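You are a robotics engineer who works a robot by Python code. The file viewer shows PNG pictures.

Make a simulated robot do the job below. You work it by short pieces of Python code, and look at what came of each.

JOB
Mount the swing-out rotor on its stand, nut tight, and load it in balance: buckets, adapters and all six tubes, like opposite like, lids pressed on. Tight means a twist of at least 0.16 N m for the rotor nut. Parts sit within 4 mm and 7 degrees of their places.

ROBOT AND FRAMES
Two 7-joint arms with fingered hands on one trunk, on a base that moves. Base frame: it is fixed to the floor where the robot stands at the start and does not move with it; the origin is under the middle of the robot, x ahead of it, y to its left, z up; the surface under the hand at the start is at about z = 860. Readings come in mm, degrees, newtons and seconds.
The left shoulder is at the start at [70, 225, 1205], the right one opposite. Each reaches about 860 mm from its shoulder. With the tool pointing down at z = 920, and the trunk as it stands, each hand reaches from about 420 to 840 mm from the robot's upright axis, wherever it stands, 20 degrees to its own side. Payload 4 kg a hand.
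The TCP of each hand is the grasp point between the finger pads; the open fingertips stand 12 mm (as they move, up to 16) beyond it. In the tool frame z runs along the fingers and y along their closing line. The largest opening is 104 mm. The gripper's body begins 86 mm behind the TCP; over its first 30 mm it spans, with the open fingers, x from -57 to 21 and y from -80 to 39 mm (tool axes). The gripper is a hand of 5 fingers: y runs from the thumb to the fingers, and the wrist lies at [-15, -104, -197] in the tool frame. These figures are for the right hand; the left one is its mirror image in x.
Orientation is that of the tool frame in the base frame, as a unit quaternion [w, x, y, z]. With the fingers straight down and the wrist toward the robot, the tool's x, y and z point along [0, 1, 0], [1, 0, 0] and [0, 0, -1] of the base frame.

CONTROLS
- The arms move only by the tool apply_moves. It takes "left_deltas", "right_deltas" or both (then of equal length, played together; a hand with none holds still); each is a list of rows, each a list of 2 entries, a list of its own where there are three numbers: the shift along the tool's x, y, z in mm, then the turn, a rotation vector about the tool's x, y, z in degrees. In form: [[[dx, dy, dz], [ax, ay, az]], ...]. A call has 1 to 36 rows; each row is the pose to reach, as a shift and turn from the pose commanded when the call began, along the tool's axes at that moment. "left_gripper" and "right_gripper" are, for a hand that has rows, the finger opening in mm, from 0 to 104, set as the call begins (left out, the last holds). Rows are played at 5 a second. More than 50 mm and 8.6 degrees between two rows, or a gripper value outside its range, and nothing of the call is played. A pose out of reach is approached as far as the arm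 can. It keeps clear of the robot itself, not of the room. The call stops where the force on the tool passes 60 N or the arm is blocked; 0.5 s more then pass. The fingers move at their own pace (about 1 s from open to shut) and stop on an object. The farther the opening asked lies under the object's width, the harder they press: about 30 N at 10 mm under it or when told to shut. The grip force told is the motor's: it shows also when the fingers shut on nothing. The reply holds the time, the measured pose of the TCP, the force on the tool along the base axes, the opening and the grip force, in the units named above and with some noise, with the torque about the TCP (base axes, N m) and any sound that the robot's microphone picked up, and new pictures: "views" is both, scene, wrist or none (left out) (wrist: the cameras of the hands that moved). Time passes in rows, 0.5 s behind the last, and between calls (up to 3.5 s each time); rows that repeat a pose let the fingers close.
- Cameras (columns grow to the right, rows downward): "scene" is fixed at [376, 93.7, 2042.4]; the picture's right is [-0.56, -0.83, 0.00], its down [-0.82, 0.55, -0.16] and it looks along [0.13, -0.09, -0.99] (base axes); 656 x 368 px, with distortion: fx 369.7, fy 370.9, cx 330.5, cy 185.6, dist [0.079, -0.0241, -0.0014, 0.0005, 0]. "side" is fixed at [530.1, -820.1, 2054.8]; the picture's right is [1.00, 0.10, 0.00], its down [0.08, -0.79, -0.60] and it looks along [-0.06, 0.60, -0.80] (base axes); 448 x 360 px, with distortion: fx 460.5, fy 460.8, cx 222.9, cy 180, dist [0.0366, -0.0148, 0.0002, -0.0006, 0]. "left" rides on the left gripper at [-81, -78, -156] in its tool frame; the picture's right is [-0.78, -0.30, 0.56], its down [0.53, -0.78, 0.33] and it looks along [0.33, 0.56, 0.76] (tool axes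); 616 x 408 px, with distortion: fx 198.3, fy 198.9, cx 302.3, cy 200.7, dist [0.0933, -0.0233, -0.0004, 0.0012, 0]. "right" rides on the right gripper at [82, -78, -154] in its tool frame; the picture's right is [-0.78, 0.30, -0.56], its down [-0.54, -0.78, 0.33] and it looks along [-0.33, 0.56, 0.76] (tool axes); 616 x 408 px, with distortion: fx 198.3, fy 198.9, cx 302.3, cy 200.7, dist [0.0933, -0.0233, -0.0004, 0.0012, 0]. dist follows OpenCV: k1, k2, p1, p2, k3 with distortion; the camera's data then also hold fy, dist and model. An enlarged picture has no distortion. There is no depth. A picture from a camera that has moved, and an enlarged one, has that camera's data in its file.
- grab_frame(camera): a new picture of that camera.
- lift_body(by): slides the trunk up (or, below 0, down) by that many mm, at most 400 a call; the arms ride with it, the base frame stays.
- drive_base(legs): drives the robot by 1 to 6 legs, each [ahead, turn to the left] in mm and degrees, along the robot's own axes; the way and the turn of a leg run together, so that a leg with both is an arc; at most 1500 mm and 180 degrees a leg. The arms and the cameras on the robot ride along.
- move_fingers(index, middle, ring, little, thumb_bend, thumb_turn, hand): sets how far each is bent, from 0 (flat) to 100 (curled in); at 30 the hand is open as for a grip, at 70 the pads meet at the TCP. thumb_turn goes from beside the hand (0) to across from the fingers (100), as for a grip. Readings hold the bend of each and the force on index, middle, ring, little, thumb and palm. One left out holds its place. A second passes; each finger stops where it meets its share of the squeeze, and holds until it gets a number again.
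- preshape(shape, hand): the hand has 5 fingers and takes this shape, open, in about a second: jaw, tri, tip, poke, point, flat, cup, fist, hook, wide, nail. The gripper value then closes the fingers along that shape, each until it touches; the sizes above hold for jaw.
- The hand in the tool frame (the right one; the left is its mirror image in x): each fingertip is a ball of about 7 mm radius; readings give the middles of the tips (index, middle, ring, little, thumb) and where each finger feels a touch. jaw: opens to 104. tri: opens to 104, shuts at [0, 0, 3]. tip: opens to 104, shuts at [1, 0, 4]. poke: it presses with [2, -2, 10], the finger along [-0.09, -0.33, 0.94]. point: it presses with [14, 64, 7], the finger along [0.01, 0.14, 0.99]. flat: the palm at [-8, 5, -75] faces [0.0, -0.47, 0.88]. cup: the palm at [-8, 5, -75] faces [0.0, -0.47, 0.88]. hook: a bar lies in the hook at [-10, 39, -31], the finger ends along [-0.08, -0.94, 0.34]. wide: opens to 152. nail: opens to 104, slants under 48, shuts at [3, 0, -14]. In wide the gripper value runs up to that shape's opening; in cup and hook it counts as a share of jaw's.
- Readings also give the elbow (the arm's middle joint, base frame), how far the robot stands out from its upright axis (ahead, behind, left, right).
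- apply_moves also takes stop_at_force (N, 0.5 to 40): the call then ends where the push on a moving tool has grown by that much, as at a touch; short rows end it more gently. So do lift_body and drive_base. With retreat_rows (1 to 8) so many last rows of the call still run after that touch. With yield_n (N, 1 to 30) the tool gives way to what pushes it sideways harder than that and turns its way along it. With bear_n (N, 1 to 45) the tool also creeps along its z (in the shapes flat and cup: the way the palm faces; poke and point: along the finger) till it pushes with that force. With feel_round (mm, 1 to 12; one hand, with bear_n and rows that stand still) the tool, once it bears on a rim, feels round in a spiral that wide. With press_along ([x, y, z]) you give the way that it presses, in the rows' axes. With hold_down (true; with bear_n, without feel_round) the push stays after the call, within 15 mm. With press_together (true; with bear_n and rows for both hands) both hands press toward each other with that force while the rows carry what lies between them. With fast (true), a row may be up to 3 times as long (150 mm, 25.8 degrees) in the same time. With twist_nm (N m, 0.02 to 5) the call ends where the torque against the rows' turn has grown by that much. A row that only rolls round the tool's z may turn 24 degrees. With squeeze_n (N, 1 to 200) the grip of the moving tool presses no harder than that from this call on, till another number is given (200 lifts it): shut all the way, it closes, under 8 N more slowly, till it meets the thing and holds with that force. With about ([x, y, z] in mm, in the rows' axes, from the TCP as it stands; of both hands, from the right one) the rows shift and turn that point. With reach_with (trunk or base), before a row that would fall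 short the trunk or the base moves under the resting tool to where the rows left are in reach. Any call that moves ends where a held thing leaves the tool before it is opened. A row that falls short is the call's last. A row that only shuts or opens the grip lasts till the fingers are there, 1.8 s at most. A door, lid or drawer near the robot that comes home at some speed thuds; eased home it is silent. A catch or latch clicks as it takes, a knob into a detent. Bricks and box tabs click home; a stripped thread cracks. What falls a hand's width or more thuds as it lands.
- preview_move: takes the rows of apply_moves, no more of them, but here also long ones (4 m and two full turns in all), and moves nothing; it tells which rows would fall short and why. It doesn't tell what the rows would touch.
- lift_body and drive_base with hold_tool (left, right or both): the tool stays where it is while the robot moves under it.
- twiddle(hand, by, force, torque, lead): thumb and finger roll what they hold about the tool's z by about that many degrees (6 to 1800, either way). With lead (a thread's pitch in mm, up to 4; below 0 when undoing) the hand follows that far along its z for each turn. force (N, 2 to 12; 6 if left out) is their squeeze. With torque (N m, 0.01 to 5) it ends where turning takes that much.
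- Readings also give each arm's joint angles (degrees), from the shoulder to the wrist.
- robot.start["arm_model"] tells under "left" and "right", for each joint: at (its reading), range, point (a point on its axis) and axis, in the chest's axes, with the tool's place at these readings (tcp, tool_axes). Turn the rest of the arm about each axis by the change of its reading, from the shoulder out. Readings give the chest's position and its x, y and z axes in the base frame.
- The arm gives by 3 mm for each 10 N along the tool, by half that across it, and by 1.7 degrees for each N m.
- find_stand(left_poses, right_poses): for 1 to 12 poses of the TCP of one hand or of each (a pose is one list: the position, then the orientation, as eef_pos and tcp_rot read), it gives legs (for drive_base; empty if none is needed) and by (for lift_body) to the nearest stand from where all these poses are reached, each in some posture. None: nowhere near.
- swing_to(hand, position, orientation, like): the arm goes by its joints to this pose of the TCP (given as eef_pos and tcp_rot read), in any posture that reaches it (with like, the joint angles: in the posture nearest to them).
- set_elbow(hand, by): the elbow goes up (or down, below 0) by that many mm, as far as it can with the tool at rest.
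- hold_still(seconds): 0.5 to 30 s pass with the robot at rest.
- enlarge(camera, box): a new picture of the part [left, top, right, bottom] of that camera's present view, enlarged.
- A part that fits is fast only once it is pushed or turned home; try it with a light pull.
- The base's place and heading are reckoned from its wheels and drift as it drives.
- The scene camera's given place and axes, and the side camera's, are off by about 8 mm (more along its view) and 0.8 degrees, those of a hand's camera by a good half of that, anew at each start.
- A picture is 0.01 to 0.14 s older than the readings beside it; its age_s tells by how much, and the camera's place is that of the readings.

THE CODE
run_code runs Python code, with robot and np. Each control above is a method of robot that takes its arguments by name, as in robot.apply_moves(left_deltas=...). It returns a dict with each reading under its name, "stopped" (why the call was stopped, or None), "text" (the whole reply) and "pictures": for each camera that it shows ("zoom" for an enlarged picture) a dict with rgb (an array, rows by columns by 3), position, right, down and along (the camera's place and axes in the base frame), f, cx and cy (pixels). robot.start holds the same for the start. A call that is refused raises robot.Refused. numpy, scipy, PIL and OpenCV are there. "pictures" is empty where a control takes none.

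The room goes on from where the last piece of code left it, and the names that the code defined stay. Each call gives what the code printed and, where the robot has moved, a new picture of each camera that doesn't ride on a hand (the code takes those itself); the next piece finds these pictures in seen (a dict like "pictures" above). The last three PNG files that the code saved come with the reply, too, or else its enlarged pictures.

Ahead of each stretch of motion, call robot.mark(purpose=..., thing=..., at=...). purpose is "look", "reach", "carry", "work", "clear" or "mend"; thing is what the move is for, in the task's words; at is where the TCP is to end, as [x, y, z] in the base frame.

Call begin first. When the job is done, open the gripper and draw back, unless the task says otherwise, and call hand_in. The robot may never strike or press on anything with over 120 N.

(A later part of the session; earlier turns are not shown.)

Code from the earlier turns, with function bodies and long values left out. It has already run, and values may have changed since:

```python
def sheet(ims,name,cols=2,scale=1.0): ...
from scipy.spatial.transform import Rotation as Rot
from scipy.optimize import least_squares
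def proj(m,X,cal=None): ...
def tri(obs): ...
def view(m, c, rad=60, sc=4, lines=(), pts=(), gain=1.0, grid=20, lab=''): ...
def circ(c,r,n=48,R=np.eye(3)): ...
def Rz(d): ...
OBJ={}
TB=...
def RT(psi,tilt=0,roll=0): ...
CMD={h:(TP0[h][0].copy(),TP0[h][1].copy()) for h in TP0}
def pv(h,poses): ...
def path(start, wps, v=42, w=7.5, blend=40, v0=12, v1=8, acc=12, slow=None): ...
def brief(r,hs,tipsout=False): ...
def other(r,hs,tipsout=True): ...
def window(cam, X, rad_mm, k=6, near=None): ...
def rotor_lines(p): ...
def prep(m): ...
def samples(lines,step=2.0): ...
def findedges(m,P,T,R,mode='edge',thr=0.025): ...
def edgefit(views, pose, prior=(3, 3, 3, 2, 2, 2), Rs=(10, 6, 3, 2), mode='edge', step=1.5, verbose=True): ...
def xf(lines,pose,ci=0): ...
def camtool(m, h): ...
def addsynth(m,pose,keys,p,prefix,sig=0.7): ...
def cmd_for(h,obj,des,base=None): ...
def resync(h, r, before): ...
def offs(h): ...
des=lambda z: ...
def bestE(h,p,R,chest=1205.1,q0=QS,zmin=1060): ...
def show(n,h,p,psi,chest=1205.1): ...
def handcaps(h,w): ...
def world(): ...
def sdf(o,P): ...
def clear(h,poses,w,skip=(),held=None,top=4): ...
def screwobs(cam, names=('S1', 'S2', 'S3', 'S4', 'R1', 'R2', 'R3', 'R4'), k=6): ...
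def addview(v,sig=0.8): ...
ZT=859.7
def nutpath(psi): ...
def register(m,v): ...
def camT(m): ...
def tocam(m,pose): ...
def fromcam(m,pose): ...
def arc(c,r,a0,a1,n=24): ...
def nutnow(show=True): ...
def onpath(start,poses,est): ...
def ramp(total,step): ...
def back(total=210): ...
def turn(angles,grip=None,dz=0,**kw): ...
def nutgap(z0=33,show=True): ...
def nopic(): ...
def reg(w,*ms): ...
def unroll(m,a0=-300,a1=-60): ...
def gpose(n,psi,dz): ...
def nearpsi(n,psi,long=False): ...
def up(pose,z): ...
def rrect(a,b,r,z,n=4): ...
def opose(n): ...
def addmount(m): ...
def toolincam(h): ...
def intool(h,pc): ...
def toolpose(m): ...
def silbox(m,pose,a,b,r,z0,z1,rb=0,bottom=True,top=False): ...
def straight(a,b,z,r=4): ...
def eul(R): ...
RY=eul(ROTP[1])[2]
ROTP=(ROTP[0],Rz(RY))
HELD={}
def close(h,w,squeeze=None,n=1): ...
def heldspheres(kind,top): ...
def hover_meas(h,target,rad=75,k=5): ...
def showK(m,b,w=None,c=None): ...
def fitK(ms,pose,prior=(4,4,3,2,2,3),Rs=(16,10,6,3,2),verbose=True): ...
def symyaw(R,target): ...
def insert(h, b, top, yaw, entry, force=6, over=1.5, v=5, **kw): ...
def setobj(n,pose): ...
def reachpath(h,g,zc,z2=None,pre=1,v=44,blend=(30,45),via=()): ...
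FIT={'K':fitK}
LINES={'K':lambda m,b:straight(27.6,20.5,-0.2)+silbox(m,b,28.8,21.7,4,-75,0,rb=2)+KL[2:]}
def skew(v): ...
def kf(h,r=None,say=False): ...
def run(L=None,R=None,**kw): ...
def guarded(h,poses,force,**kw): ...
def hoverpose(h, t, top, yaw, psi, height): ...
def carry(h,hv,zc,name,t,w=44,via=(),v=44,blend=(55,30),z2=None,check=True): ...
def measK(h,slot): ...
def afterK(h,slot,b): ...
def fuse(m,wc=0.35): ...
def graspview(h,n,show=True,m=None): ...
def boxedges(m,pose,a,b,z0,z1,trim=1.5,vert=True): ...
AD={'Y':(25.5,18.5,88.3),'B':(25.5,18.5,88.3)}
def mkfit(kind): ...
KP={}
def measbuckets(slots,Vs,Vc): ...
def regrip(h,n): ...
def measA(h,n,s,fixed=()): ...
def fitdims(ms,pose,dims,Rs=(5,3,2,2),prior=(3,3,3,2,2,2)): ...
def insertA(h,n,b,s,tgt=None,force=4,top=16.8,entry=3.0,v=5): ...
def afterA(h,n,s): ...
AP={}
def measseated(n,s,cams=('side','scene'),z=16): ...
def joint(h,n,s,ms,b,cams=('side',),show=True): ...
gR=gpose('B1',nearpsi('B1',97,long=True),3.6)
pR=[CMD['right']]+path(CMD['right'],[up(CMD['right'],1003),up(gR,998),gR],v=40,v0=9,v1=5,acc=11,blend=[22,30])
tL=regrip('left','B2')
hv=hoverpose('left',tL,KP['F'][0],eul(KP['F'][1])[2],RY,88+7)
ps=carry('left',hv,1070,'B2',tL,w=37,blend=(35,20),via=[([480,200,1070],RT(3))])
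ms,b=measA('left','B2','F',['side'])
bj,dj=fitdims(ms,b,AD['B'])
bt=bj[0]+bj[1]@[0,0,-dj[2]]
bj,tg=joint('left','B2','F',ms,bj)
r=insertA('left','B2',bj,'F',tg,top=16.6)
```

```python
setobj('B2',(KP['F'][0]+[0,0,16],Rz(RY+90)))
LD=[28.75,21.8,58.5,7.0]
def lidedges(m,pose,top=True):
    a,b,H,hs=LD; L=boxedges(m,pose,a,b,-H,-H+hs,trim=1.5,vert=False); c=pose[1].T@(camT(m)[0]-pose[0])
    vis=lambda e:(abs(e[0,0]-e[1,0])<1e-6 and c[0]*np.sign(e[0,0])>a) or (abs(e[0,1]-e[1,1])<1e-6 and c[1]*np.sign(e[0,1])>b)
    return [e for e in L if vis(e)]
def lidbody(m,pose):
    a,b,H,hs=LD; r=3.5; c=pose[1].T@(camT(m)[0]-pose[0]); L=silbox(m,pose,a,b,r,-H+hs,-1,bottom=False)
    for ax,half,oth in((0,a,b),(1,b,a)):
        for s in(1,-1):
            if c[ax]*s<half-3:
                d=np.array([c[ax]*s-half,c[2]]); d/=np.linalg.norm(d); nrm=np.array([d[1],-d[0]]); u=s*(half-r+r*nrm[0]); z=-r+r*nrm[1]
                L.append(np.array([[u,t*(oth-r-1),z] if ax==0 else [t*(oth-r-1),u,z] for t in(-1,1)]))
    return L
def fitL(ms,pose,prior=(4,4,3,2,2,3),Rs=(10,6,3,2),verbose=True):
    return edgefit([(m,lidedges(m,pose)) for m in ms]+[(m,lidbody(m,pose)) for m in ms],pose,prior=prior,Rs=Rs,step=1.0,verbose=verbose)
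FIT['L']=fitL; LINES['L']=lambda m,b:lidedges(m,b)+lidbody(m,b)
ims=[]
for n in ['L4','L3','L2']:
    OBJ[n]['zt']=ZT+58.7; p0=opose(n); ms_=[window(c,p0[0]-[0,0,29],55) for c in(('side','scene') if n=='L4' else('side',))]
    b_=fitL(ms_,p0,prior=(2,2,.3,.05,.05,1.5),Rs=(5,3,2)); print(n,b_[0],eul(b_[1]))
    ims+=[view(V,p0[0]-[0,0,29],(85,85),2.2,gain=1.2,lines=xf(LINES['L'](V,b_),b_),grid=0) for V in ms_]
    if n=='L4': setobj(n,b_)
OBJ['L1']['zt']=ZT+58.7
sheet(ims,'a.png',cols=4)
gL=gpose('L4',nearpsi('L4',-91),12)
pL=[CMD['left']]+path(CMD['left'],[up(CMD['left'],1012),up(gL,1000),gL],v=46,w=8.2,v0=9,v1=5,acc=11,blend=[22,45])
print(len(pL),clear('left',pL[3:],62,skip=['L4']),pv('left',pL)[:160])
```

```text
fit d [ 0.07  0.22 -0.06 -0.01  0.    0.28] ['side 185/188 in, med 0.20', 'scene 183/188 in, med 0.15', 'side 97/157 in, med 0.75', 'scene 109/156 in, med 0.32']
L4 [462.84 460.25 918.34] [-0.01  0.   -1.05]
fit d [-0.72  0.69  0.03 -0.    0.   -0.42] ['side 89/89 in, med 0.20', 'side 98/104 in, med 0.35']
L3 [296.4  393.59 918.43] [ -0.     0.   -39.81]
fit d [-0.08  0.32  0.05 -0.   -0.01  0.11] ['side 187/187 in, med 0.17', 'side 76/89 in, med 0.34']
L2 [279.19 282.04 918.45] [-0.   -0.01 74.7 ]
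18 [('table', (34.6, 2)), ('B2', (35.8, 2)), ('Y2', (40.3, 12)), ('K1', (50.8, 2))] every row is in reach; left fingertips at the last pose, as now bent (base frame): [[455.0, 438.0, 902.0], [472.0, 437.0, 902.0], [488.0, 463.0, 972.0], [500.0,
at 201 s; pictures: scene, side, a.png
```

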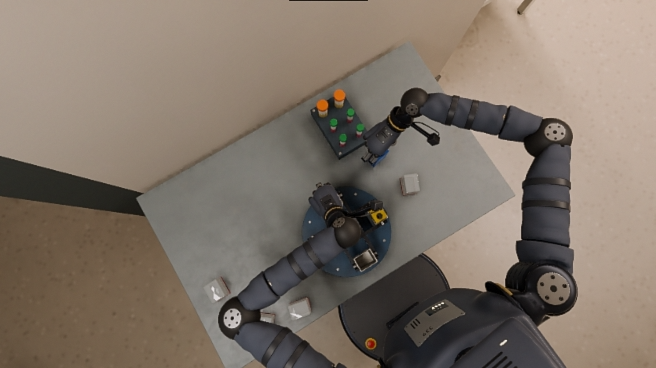

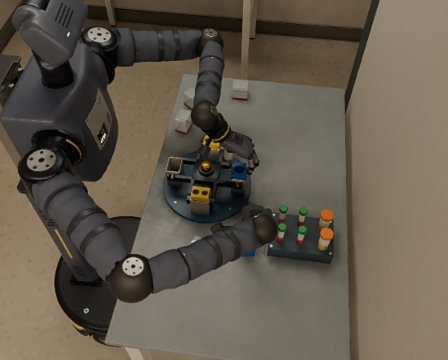

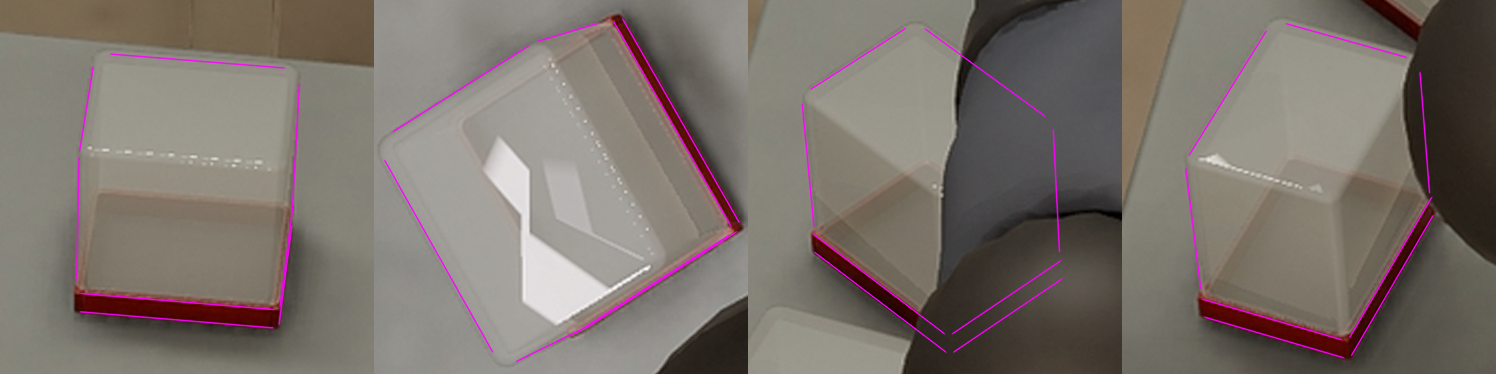

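```python
robot.mark(purpose='reach',thing='lid',at=gL[0].round().tolist())
r=run(L=pL,left_gripper=64)
measseated('B2','F')
tR=regrip('right','B1')
hv=hoverpose('right',tR,KP['N'][0],eul(KP['N'][1])[2],RY+90,88+7)
ps=carry('right',hv,1082,'B1',tR,w=51,blend=(40,25)); nopic()
```

```text
t 206.6 stopped: None chest [-0.7, -0.2, 1216.8] ['right_touch: [[8.9, 23.6, 3.8], [-8.8, 23.8, 4.1], -, -, [0.1, -28.1, 2.7]]', "left joints allow a turn about the tool's z of: [90.0, -70.0]"]
  left [464.2 460.7 906.5] dp [1.36 0.45 0.16] psi -91.1 dR [ 0.23 -0.   -0.09] F [-0.2, 0.1, 0.3] M [0.02, 0.0, 0.03] w 64.5 g 0.1 ff [0.0, 0.0, 0.0, 0.1, 0.1, 0.0] q [66.3, 72.5, -78.5, 71.1, 124.1, -81.5, -100.1] elb [180.4, 534.0, 1175.7]
fit d [-1.65  1.09 -2.79  0.53 -0.03  0.06] ['side 76/102 in, med 0.33', 'scene 92/95 in, med 0.15']
B2 in F [489.97  31.89 963.91] [ 0.46 -0.01 87.47] over rim [-1.65  1.09 13.21]
fit d [-0.52 -2.56  1.48 -0.26 -0.09  0.82] ['right 390/411 in, med 0.23']
held B1 [-0.19 -2.51 -3.38] [ -0.22  -0.05 -80.95]
15 [('K3', (7.2, 99)), ('K3pin', (17.9, 99)), ('rotor0', (21.2, 99)), ('rotor1', (24.1, 99))] every row is in reach; right fingertips at the last pose, as now bent (base frame): [[285.0, 71.0, 1038.0], [303.0, 71.0, 1038.0], [317.0, 36.0, 1107.0], [329.0
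at 207 s; pictures: scene, side, a.png
```

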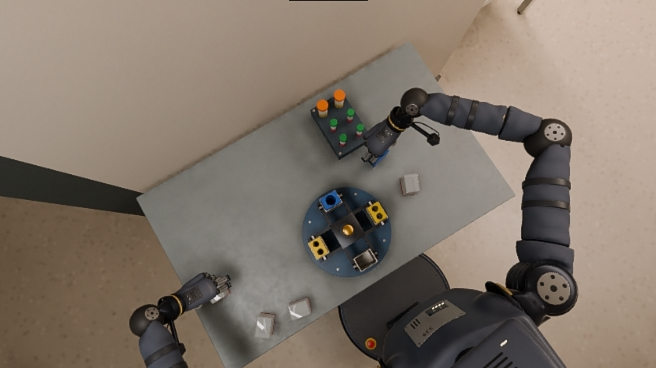

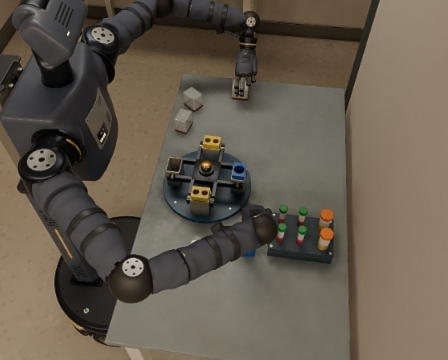

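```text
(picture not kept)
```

```python
def measseated(n,s,cams=('side','scene'),z=16.3,show=None):
    Vs=[window(c,KP[s][0]+[0,0,10],50) for c in cams]; p0=(KP[s][0]+[0,0,z],KP[s][1]); a,b_,H=AD[n[0]]
    AP[s]=edgefit([(V,straight(a,b_,0,r=1.5)) for V in Vs],p0,prior=(1.5,1.5,.5,.5,.5,1.5),Rs=(3,2),step=1)
    print(n,'in',s,AP[s][0],eul(AP[s][1]),'over rim',AP[s][0]-KP[s][0]); setobj(n,AP[s])
    if show: sheet([view(V,AP[s][0],(75,75),3,gain=1.4,grid=0,lines=xf(straight(a,b_,0,r=1.5),AP[s])+xf(straight(27.6,20.5,-0.2),KP[s],1)) for V in Vs],show,cols=2)
    return Vs
Vb=measseated('B2','F',show='b.png')
robot.mark(purpose='carry',thing='blue adapter',at=(KP['N'][0]+[0,0,13]).round().tolist())
r=run(R=ps+[ps[-1]])
ms,b=measA('right','B1','N',[])
```

```text
fit d [ 0.68 -0.62 -0.71  0.26 -0.15 -0.59] ['side 153/157 in, med 0.45', 'scene 146/159 in, med 0.30']
B2 in F [492.29  30.18 966.29] [ 0.19 -0.13 86.82] over rim [ 0.68 -0.62 15.59]
t 210.2 stopped: None chest [0.5, -0.7, 1214.1] ['right_touch: [[8.8, 24.5, 4.3], [-8.7, 23.8, 4.3], -, -, [0.2, -27.7, 3.0]]', "right joints allow a turn about the tool's z of: [130.0, -200.0]"]
  right [ 291.2   42.7 1041.3] dp [-1.01 -0.05 -1.  ] psi 86.4 dR [-0.11  0.12  0.17] F [-0.7, 1.0, -0.9] M [0.03, 0.03, -0.01] w 43.4 g 14.8 ff [7.4, 6.6, 0.0, 0.0, 14.0, 0.0] q [115.8, 25.8, -108.0, 135.0, 85.6, -35.2, 27.8] elb [348.0, -349.5, 1342.7]
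cam adj [ 0.1   0.1  -0.12] [-0.13 -0.01 -0.82]
fit d [-0.08 -0.51  0.44 -0.62  0.8  -0.65] ['right 323/355 in, med 0.23']
hand cam: top [ 290.9    40.32 1044.37] [ -0.9    0.96 -92.48] bottom [289.42  38.93 956.1 ] bucket [292.24  40.24 950.67] [ 0.01 -0.17 87.89] off [-2.81 -1.31  5.42]
at 210 s; pictures: scene, side, b.png, a.png
```

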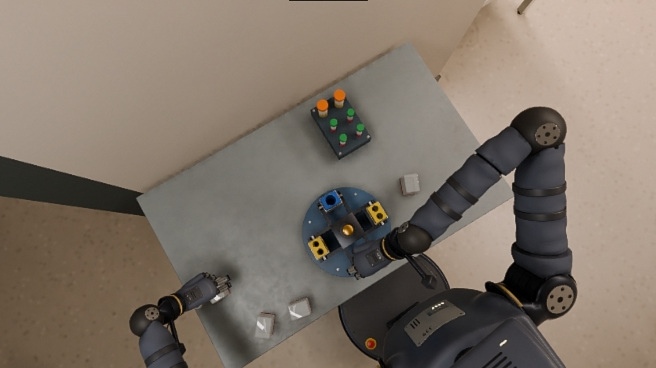

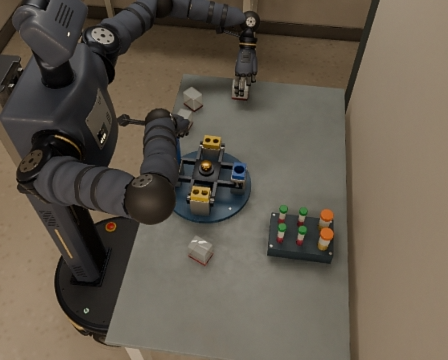

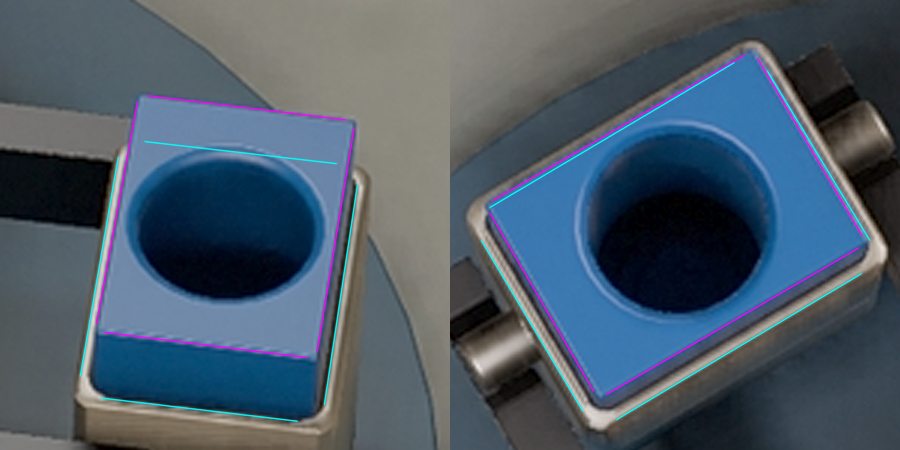

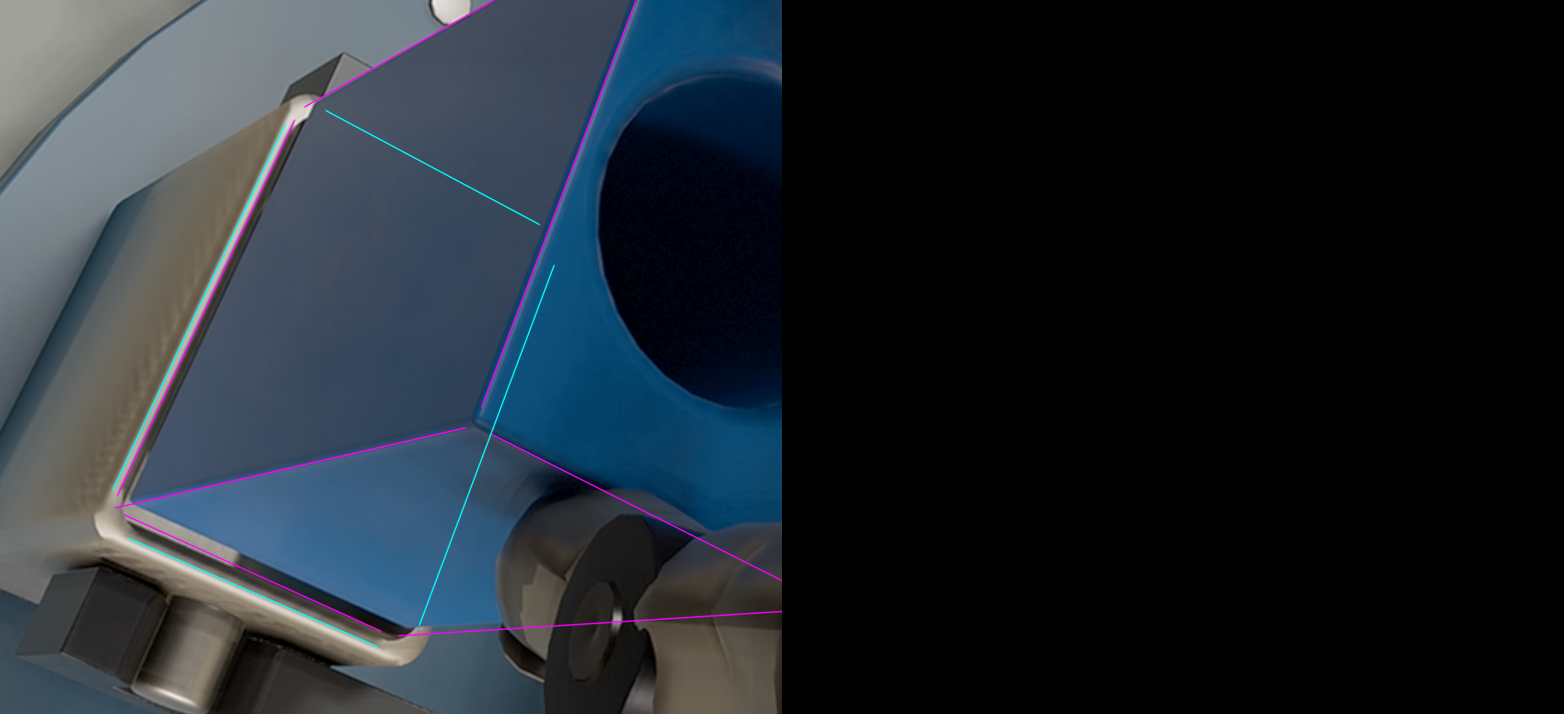

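```python
m=ms[0]; o=np.round(proj(m,KP['N'][0]+[0,0,12]))-[230,210]; a_,b_,H=AD['B']
cor=np.array([[sx*a_,sy*b_,-H] for sx in(1,-1) for sy in(1,-1)]); g0=fromcam(m,HELD['right'])
px=[o+np.array(q)/1.7 for q in[(130,501),(414,627)]]
Pw=cor@b[1].T+b[0]; idx=[int(np.argmin(np.linalg.norm(proj(m,Pw)-q,axis=1))) for q in px]
topc=np.array([[sx*a_,sy*b_,0] for sx in(1,-1) for sy in(1,-1)]); tp=proj(m,topc@b[1].T+b[0])
def rs(x):
    R=Rot.from_rotvec(np.radians(x[3:])).as_matrix()@b[1]
    return np.r_[(proj(m,cor[idx]@R.T+b[0]+x[:3])-px).ravel(),(proj(m,topc@R.T+b[0]+x[:3])-tp).ravel()*.5,x[2]/.5]
x=least_squares(rs,np.zeros(6)+1e-3).x; b1=(b[0]+x[:3],Rot.from_rotvec(np.radians(x[3:])).as_matrix()@b[1])
b1=FIT['B']([m],b1,prior=(2,2,.5,1,1,2),Rs=(2,2)); print(b1[0],eul(b1[1]),'off',b1[0]+b1[1]@[0,0,-H]-KP['N'][0],'g0',g0[0],eul(g0[1]))
k2=edgefit([(m,straight(27.6,20.5,-0.2),'ridge')],KP['N'],prior=(1,1,.1,.1,.1,1),Rs=(3,2),step=1); print(k2[0]-KP['N'][0],eul(k2[1]))
Vc=window('scene',KP['N'][0]+[0,0,50],62)
sheet([view(m,KP['N'][0]+[0,0,40],(300,260),1.3,gain=1.5,lines=xf(LINES['B'](m,b1),b1),grid=0),view(Vc,KP['N'][0]+[0,0,50],(110,105),3,gain=1.5,lines=xf(LINES['B'](Vc,b1),b1),grid=0)],'a.png')
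```

```text
fit d [-0.07  0.16  0.25 -0.29  0.39  0.34] ['right 368/396 in, med 0.16']
[ 291.     40.62 1044.38] [ -0.19   0.1  -91.95] off [-1.4   0.09  5.41] g0 [ 290.98   40.84 1043.94] [ -0.29   0.15 -91.84]
fit d [ 0.28 -0.42  0.   -0.    0.   -0.02] ['right 80/80 in, med 0.02']
[ 0.28 -0.42  0.  ] [ 0.01 -0.17 87.87]
at 210 s; pictures: a.png
```

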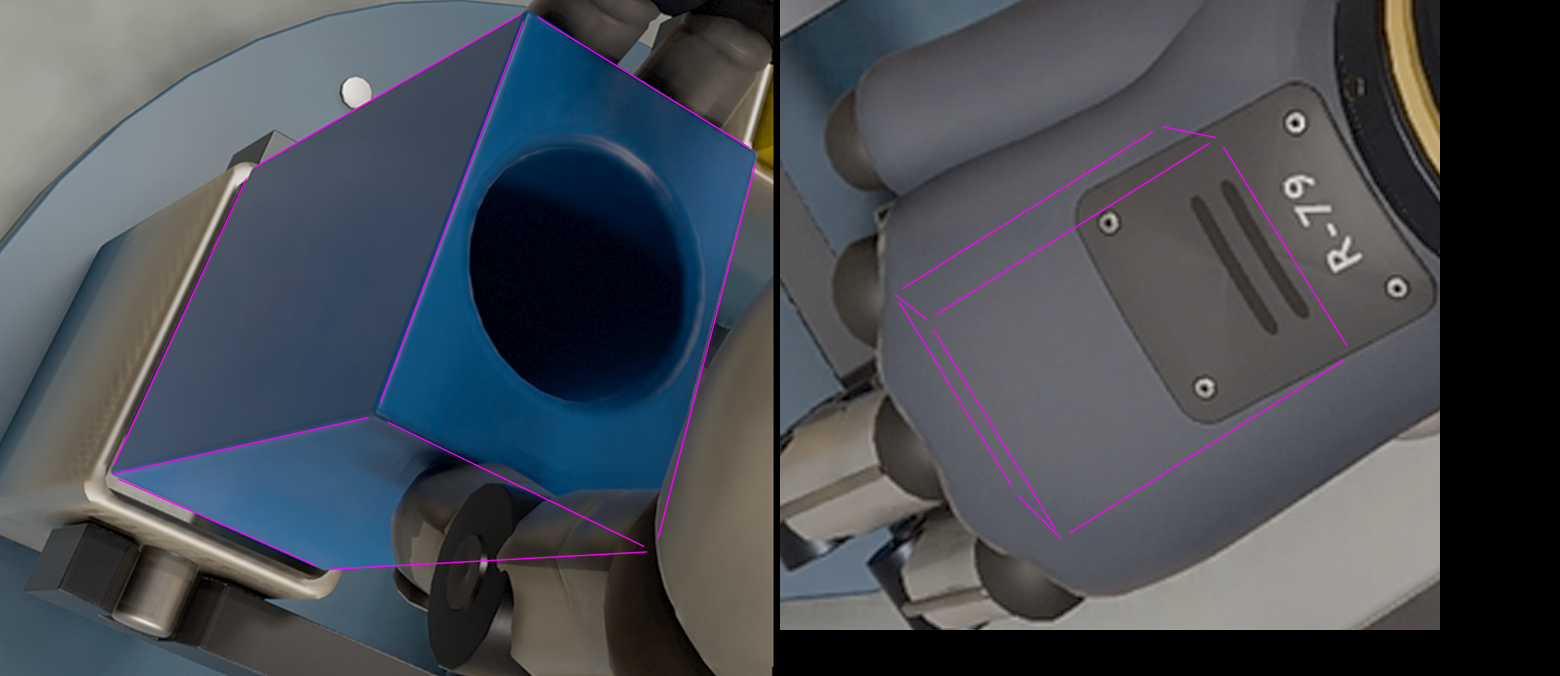

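```python
tg=((KP['N'][0]+k2[0])/2,KP['N'][1]); HELD['right']=tocam(m,b1)
r=insertA('right','B1',b1,'N',tg,top=16.6,entry=2.5); m=afterA('right','B1','N')
```

```text
rows 19 first shift [ 1.39 -0.59 -2.9 ]
t 214.3 stopped: None chest [0.9, 0.8, 1216.3] ['right_touch: [[9.2, 23.5, 4.6], [-8.9, 23.6, 3.7], -, -, [-0.9, -28.4, 2.7]]', "right joints allow a turn about the tool's z of: [120.0, -10.0]"]
  right [292.4  40.8 965.2] dp [-0.98 -1.33  0.23] psi 86.1 dR [-0.06  0.1  -0.04] F [-1.4, -0.8, -0.8] M [-0.01, 0.03, -0.02] w 43.8 g 15.3 ff [7.6, 6.5, 0.0, 0.0, 14.5, 0.1] q [103.3, 23.9, -114.4, 134.1, 62.4, -35.2, 37.4] elb [371.5, -341.5, 1281.7]
top by grip [293.36  39.18 968.96] above rim 18.29011110316742
at 214 s; pictures: scene, side, a.png
```

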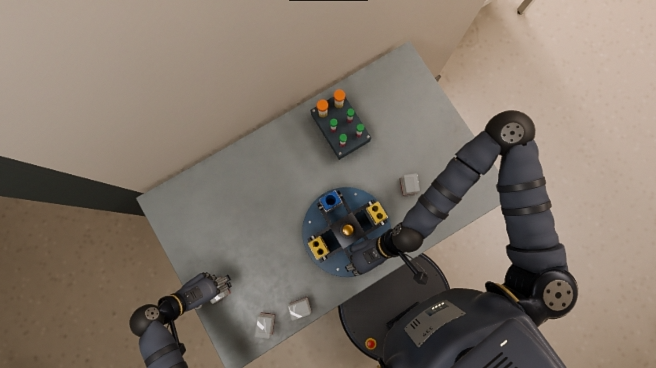

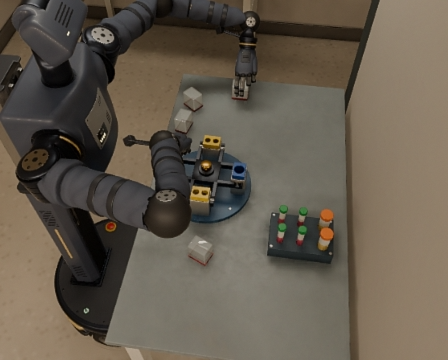

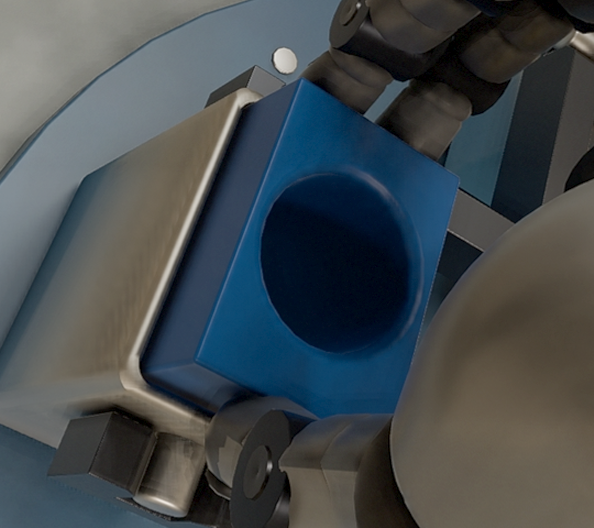

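```python
setobj('B1',(KP['N'][0]+[0,0,16],Rz(RY+90)))
for n in TB: print(n,opose(n)[0])
TD={'G':dict(rc=11.2,hc=11,rb=8.4,L=118,cone=22),'O':dict(rc=17.4,hc=11,rb=14.4,L=113,cone=16)}
def tubelines(kind,m,pose,upto=None):
    d=TD[kind]; c=pose[1].T@(camT(m)[0]-pose[0]); az=np.degrees(np.arctan2(c[1],c[0])); D=np.hypot(c[0],c[1])
    L=[arc([0,0,-0.6],d['rc']-0.15,az+105,az+255,16),arc([0,0,-d['hc']],d['rc'],az-65,az+65,14)]
    t=np.degrees(np.arccos(d['rb']/D)); z1=-(d['L']-d['cone']) if upto is None else -upto
    for s in(1,-1):
        a=np.radians(az+s*t); L.append(np.array([[d['rb']*np.cos(a),d['rb']*np.sin(a),z] for z in(-d['hc']-16,z1)]))
    return L
def mkT(kind):
    def f(ms,pose,prior=(4,4,3,2,2,.01),Rs=(10,6,3,2),verbose=True,upto=72):
        return edgefit([(m,tubelines(kind,m,pose,upto)) for m in ms],pose,prior=tuple(prior[:5])+(.01,),Rs=Rs,step=0.8,verbose=verbose)
    return f
for kk in 'GO': FIT[kk]=mkT(kk); LINES[kk]=(lambda kk:lambda m,b:tubelines(kk,m,b,72))(kk)
def tubegrasp(n,psi):
    p,R=gpose(n,psi,2.8); return p+R[:,1]*0.8,R
gR=tubegrasp('G1',80)
pR=[CMD['right']]+path(CMD['right'],[up(CMD['right'],1022),up(gR,1025),gR],v=44,v0=9,v1=4,acc=11,blend=[25,30])
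print(len(pR),clear('right',pR[3:],42,skip=['G1']),pv('right',pR)[:160])
robot.mark(purpose='reach',thing='green-capped tube',at=gR[0].round().tolist())
r=run(R=pR[:4],right_gripper=62,quiet=True) if False else None
```

```text
G1 [ 626.5  -104.27  980.58]
G2 [ 624.25 -163.92  980.81]
G3 [ 681.43 -106.51  980.77]
G4 [ 679.18 -166.22  981.33]
O1 [ 746.22 -108.83  975.72]
O2 [ 744.02 -168.92  975.26]
15 [('G2', (10.3, 11)), ('G3', (25.2, 6)), ('nut', (38.0, 2)), ('B1', (43.6, 2))] every row is in reach; right fingertips at the last pose, as now bent (base frame): [[623.0, -75.0, 974.0], [641.0, -77.0, 974.0], [650.0, -114.0, 1043.0], [662
at 214 s; pictures: scene, side
```

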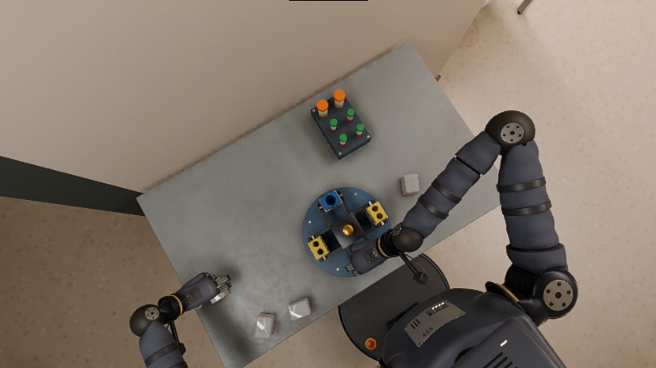

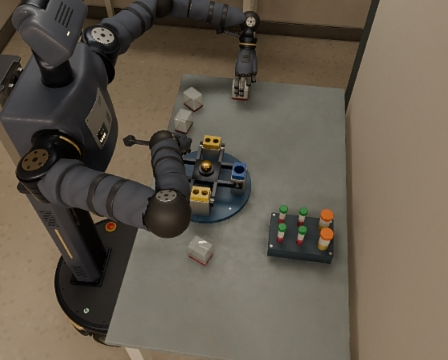

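```python
gR=tubegrasp('G1',55)
pR=[CMD['right']]+path(CMD['right'],[up(CMD['right'],1020),up(gR,1022),gR],v=44,v0=9,v1=4,acc=11,blend=[25,30])
print(len(pR),clear('right',pR[3:],61,skip=['G1']),pv('right',pR)[:160])
r=run(R=pR,right_gripper=61)
measseated('B1','N')
def tubeview(n,show=True):
    m=window('right',opose(n)[0]-[0,0,35],52,k=6); addmount(m); fuse(m)
    b=FIT[n[0]]([m],opose(n),prior=(3,3,0.3,.5,.5,.01)); t=intool('right',tocam(m,b)); HELD['right']=tocam(m,b)
    print(n,'fit',b[0],eul(b[1]),'top centre in tool',t[0])
    if show: sheet([view(m,b[0]-[0,0,25],(250,200),1.4,gain=1.4,lines=xf(LINES[n[0]](m,b),b),grid=0)],'a.png',cols=1)
    else: nopic()
    return m,b,t
m,b,t=tubeview('G1')
```

```text
15 [('G2', (13.4, 11)), ('G3', (19.0, 5)), ('nut', (35.7, 2)), ('B1', (41.8, 2))] every row is in reach; right fingertips at the last pose, as now bent (base frame): [[636.0, -76.0, 974.0], [651.0, -86.0, 974.0], [645.0, -123.0, 1043.0], [654
t 218.5 stopped: None chest [0.2, 0.2, 1214.6] ["right joints allow a turn about the tool's z of: [170.0, -70.0]"]
  right [ 627.7 -104.7  978.3] dp [ 0.74 -1.08  0.52] psi 55.1 dR [ 0.22 -0.07  0.09] F [0.6, 0.0, 0.2] M [-0.02, 0.01, 0.0] w 61.0 g 0.0 ff [0.0, 0.0, 0.0, 0.1, 0.0, 0.1] q [98.1, 34.3, -110.4, 80.9, 109.7, -39.4, -16.6] elb [351.0, -397.2, 1249.7]
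fit d [ 0.23  0.25  0.33  0.23  0.21 -0.17] ['side 157/160 in, med 0.13', 'scene 145/146 in, med 0.45']
B1 in N [292.47  40.49 967.3 ] [ 0.24  0.04 87.72] over rim [ 0.23  0.25 16.63]
fit d [-1.06  0.   -0.24  0.2  -0.73  0.  ] ['right 123/170 in, med 0.57']
G1 fit [ 625.44 -104.27  980.33] [ 0.2  -0.73 -0.  ] top centre in tool [ 1.49 -1.36 -2.67]
at 219 s; pictures: scene, side, a.png
```

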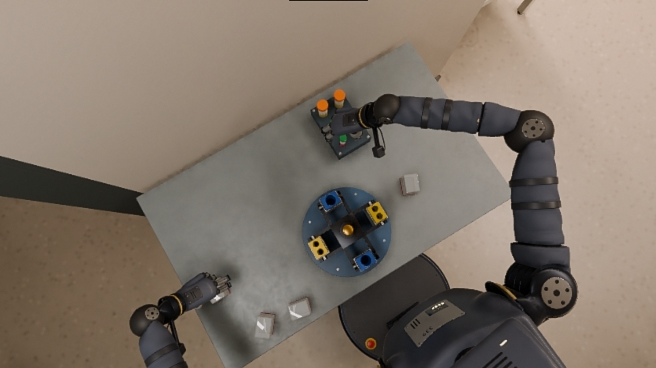

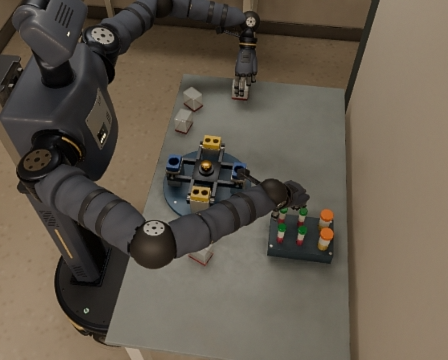

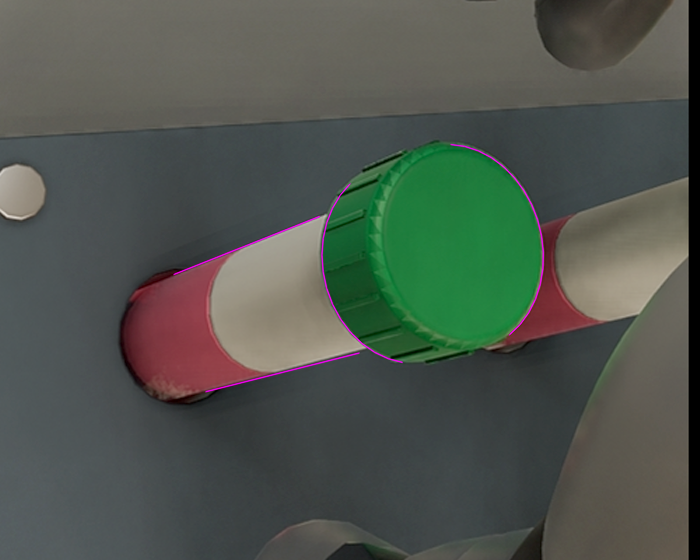

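```python
TD['G']['rb']=8.15
HOLE={}
for s in 'LR':
    for i,sg in enumerate((1,-1)): HOLE[s+str(i)]=AP[s][0]+AP[s][1]@[sg*12.75,0,0]
for s in 'NF': HOLE[s]=AP[s][0].copy()
print(HOLE)
def closetube(t,w,sq=9):
    p,R=CMD['right']; d=np.array([t[0][0]-0.0,t[0][1]+0.8,0]); d=d if np.linalg.norm(d)>0.7 else 0*d
    r=run(R=[(p+R@d,R)]*2,right_gripper=w,squeeze_n=sq,quiet=True); h='right'
    print('closed',r[h+'_gripper_width'],r[h+'_gripper_force'],r[h+'_finger forces'],r.get(h+'_touch'),r[h+'_wrist_force'])
    tt=(np.array([0,-0.8,t[0][2]]),t[1]); pc,Rc=toolincam('right'); HELD['right']=(pc+Rc@tt[0],Rc@tt[1]); return tt
def tubecarry(n,t,hole,psi,zc,via=(),blend=(50,18),gap=6):
    R=RT(psi); hv=(HOLE[hole]+[0,0,TD[n[0]]['L']+gap]-R@t[0],R)
    return carry('right',hv,zc,n,t,w=2*TD[n[0]]['rc'],blend=blend,via=via)
t=closetube(t,5)
ps=tubecarry('G1',t,'L1',80,1112); nopic()
```

```text
{'L0': array([409.84, 134.96, 966.83]), 'L1': array([384.38, 136.32, 966.88]), 'R0': array([400.34, -65.4 , 967.33]), 'R1': array([374.87, -64.23, 967.31]), 'N': array([292.47,  40.49, 967.3 ]), 'F': array([492.29,  30.18, 966.29])}
closed 14.9 2.3 [0.5, 1.8, 0.0, 0.1, 2.3, 0.0] [[4.6, 7.9, 5.2], [-5.4, 8.5, 4.9], None, None, [-1.2, -12.6, 3.5]] [-0.1, 0.3, 1.6]
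15 [('Y2', (4.0, 99)), ('K2', (21.1, 99)), ('rack', (26.0, 99)), ('B2', (28.4, 99))] every row is in reach; right fingertips at the last pose, as now bent (base frame): [[378.0, 151.0, 1084.0], [396.0, 148.0, 1083.0], [408.0, 126.0, 1143.0], [41
at 219 s; pictures: scene, side, a.png
```

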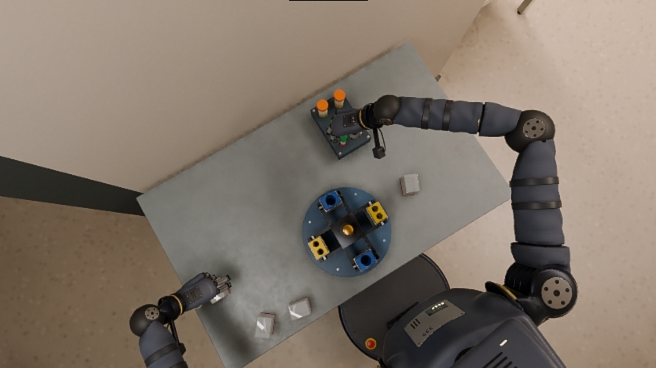

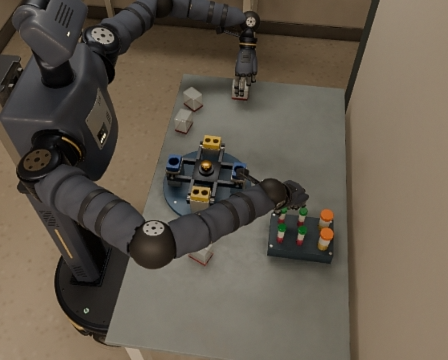

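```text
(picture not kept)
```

```python
r=robot.hold_still(seconds=0.5); other(r,['right'])
m=window('right',opose('G1')[0]-[0,0,35],52,k=6); fuse(m)
b=FIT['G']([m],fromcam(m,HELD['right']),prior=(3,3,0.3,2,2,.01)); print(b[0],eul(b[1]),intool('right',tocam(m,b))[0])
sheet([view(m,b[0]-[0,0,25],(250,200),1.4,gain=1.4,lines=xf(LINES['G'](m,b),b),grid=0)],'a.png',cols=1)
```

```text
t 219.9 stopped: None chest [0.4, -0.0, 1214.6] ['left_mean force: [0.01, 0.1, 0.15]', 'right_mean force: [-0.41, 0.27, 0.31]', 'right_touch: [[5.1, 8.0, 3.7], [-6.0, 7.7, 4.0], -, -, [-0.5, -13.4, 2.7]]']
  right [ 626.  -103.6  978.6] dp [ 0.46 -0.18  0.71] psi 55.1 dR [ 0.2  -0.06  0.09] F [0.0, 0.6, -0.3] M [0.02, 0.0, 0.0] w 16.1 g 6.7 ff [2.0, 3.1, 0.0, 0.0, 5.2, 0.0] q [98.3, 34.4, -110.6, 81.5, 109.4, -39.3, -15.9] elb [351.4, -395.6, 1249.3]
  tips [[9.0, 11.9, 4.8], [-8.8, 12.3, 4.5], [-25.0, -7.1, -58.4], [-35.5, -7.1, -65.2], [0.2, -18.4, 3.1]] [66.0, 66.0, 97.0, 98.0, 62.0, 100.0]
fit d [-0.3  -1.01  0.01  0.1   0.98  0.  ] ['right 142/150 in, med 0.12']
[ 625.36 -105.27  980.46] [ 0.34  0.24 -0.02] [-0.33 -1.8  -2.68]
at 220 s; pictures: scene, side, a.png
```

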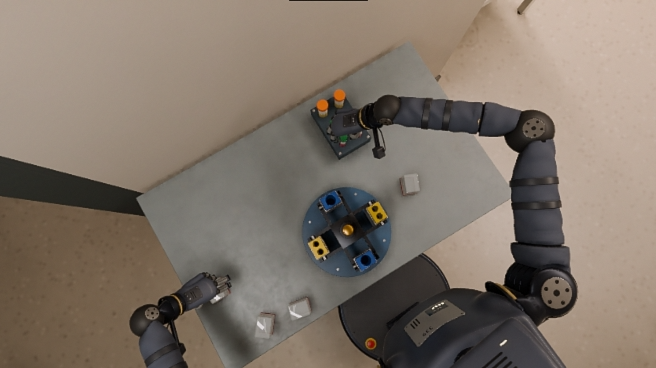

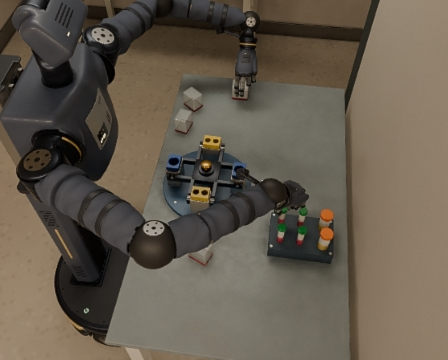

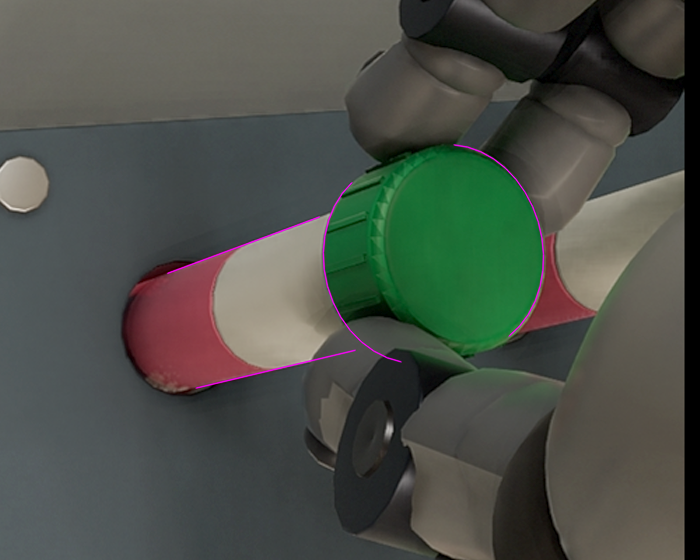

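```python
HELD['right']=tocam(m,b); t=intool('right',HELD['right'])
ps=tubecarry('G1',t,'L1',80,1112,gap=8)
robot.mark(purpose='carry',thing='green-capped tube',at=(HOLE['L1']+[0,0,32]).round().tolist())
r=run(R=ps+[ps[-1]])
def measT(n,hole,side=False):
    kind=n[0]; d=TD[kind]; h='right'
    m=window(h,HOLE[hole]+[0,0,62],68,k=6); addmount(m); w=window(h,ROTP[0]+[0,0,19],105,k=3.5); adj=reg(w,m); print('cam adj',np.degrees(adj[:3]),adj[3:])
    g0=fromcam(m,HELD[h]); b=FIT[kind]([m],g0,prior=(2,2,.3,2,2,.01),upto=d['L']-d['cone']-3,Rs=(8,5,3,2)); tip=b[0]+b[1]@[0,0,-d['L']]
    print('top',b[0],eul(b[1]),'tip off',tip-HOLE[hole],'g0',g0[0],eul(g0[1]))
    ln=lambda V:xf(tubelines(kind,V,b)+[circ([0,0,-d['L']+d['cone']],d['rb']),circ([0,0,-d['L']],1.5)],b)+[(circ(HOLE[hole],d['rb']+1.9),1)]
    ims=[view(m,HOLE[hole]+[0,0,55],(270,180),1.7,gain=1.4,lines=ln(m),grid=0)]; ms=[m]
    if side:
        V=window('side',HOLE[hole]+[0,0,55],62); ms.append(V); ims.append(view(V,HOLE[hole]+[0,0,55],(70,110),2.8,gain=1.5,lines=ln(V),grid=0))
    sheet(ims,'a.png',cols=len(ims)); return ms,b
ms,b=measT('G1','L1',True)
```

```text
15 [('Y2', (6.0, 99)), ('K2', (23.1, 99)), ('rack', (25.8, 99)), ('B2', (28.4, 99))] every row is in reach; right fingertips at the last pose, as now bent (base frame): [[378.0, 151.0, 1086.0], [396.0, 149.0, 1086.0], [408.0, 127.0, 1148.0], [41
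t 223.5 stopped: None chest [0.1, 0.3, 1214.9] ['right_touch: [[5.0, 8.2, 3.6], [-5.9, 8.5, 5.0], -, -, [-1.1, -12.9, 2.7]]', "right joints allow a turn about the tool's z of: [70.0, -120.0]"]
  right [ 384.6  138.  1089.3] dp [ 0.23 -0.15 -0.9 ] psi 79.9 dR [ 0.12  0.1  -0.1 ] F [-0.8, -0.5, -0.1] M [-0.05, 0.02, -0.01] w 13.4 g 6.2 ff [2.9, 4.3, 0.1, 0.0, 6.5, 0.0] q [118.7, 10.5, -105.7, 107.6, 105.5, -36.9, 15.3] elb [360.3, -265.8, 1370.2]
cam adj [-0.1   0.16 -0.18] [-1.41  0.59 -0.52]
fit d [ 0.1  -0.55 -0.11  0.04 -1.28 -0.  ] ['right 191/201 in, med 0.27']
top [ 384.49  137.01 1092.28] [ 0.22 -1.   25.01] tip off [2.18 1.14 7.41] g0 [ 384.39  137.56 1092.38] [ 0.18  0.28 25.01]
at 224 s; pictures: scene, side, a.png
```

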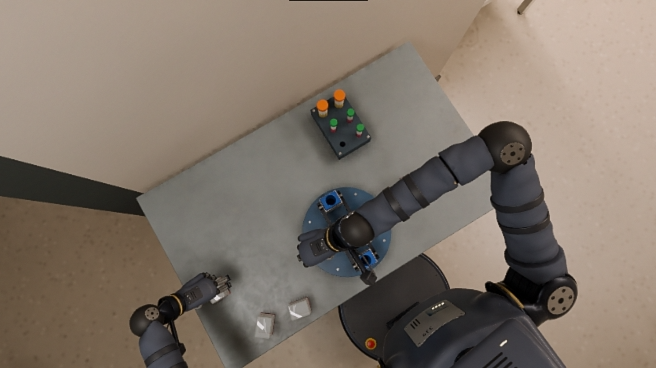

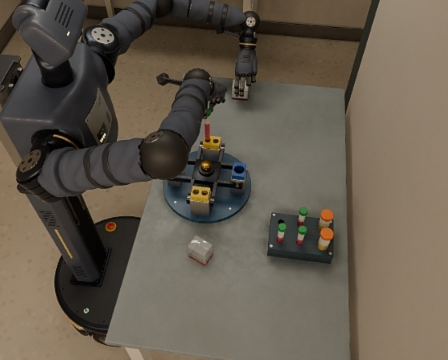

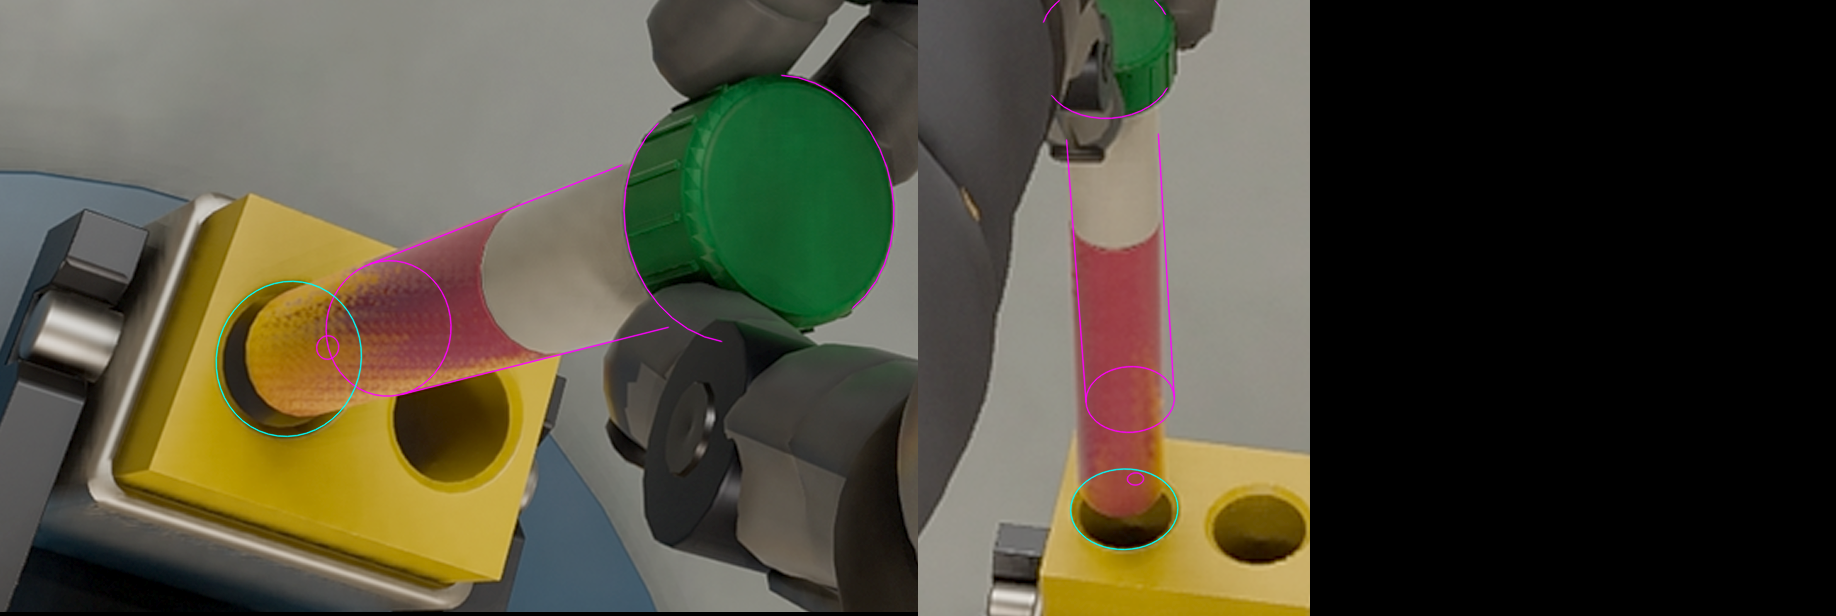

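```python
def tubelines(kind,m,pose,upto=None):
    d=TD[kind]; c=pose[1].T@(camT(m)[0]-pose[0]); az=np.degrees(np.arctan2(c[1],c[0])); D=np.hypot(c[0],c[1])
    L=[arc([0,0,-0.6],d['rc']-0.15,az+105,az+255,16),arc([0,0,-d['hc']],d['rc'],az-65,az+30,12)]
    t=np.degrees(np.arccos(d['rb']/D)); z1=-(d['L']-3) if upto is None else -upto
    for s in(1,-1):
        a=np.radians(az+s*t); L.append(np.array([[d['rb']*np.cos(a),d['rb']*np.sin(a),z] for z in(-d['hc']-16,z1)]))
    if upto is None: L+=[arc([0,0,-d['L']],d['rb']-0.1,az-70,az+70,16)]*2
    return L
m,V=ms
o1=np.round(proj(m,HOLE['L1']+[0,0,55]))-[270,180]; o2=np.round(proj(V,HOLE['L1']+[0,0,55]))-[70,110]
X=tri([(m,o1+np.array([305,348])/1.7),(V,o2+np.array([1121-918,485])/2.8)]); print(X,X-HOLE['L1'],np.linalg.norm(X-b[0]))
def aim(top,bot,R):
    z=(top-bot)/np.linalg.norm(top-bot); v=np.cross(R[:,2],z); return top,Rot.from_rotvec(v).as_matrix()@R
b0=aim(b[0],X,b[1])
for Lg in (117,118,119,120,121):
    TD['G']['L']=Lg; print(Lg,end=' '); bj=FIT['G'](ms,b0,prior=(2,2,1,2,2,.01),upto=None,Rs=(3,2,2)); print('   ',bj[0],eul(bj[1]),bj[0]+bj[1]@[0,0,-Lg]-HOLE['L1'])
```

```text
[384.02 136.78 973.  ] [-0.36  0.45  6.12] 119.27476873734935
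117 fit d [ 0.93  0.36 -1.19 -0.49  0.56  0.  ] ['right 258/276 in, med 0.35', 'side 222/272 in, med 0.64']
    [ 385.42  137.37 1091.09] [-0.61  0.79 25.01] [-0.56 -0.19  7.23]
118 fit d [ 0.53  0.14 -0.55 -0.34  0.3   0.  ] ['right 253/281 in, med 0.38', 'side 232/282 in, med 0.63']
    [ 385.02  137.15 1091.73] [-0.45  0.52 25.01] [-0.44 -0.11  6.86]
119 fit d [ 0.29 -0.02 -0.12 -0.2   0.09  0.  ] ['right 250/283 in, med 0.44', 'side 239/283 in, med 0.68']
    [ 384.78  136.99 1092.15] [-0.32  0.32 25.01] [-0.26  0.01  6.28]
120 fit d [ 0.18 -0.08  0.01 -0.11 -0.09 -0.  ] ['right 263/286 in, med 0.47', 'side 190/281 in, med 0.68']
    [ 384.67  136.94 1092.28] [-0.22  0.14 25.01] [0.   0.15 5.4 ]
121 fit d [ 0.13 -0.1   0.03 -0.03 -0.23 -0.  ] ['right 264/286 in, med 0.48', 'side 189/265 in, med 0.53']
    [ 384.63  136.91 1092.31] [-0.14 -0.   25.01] [0.25 0.28 4.43]
at 224 s; pictures: none, as the robot has not moved
```

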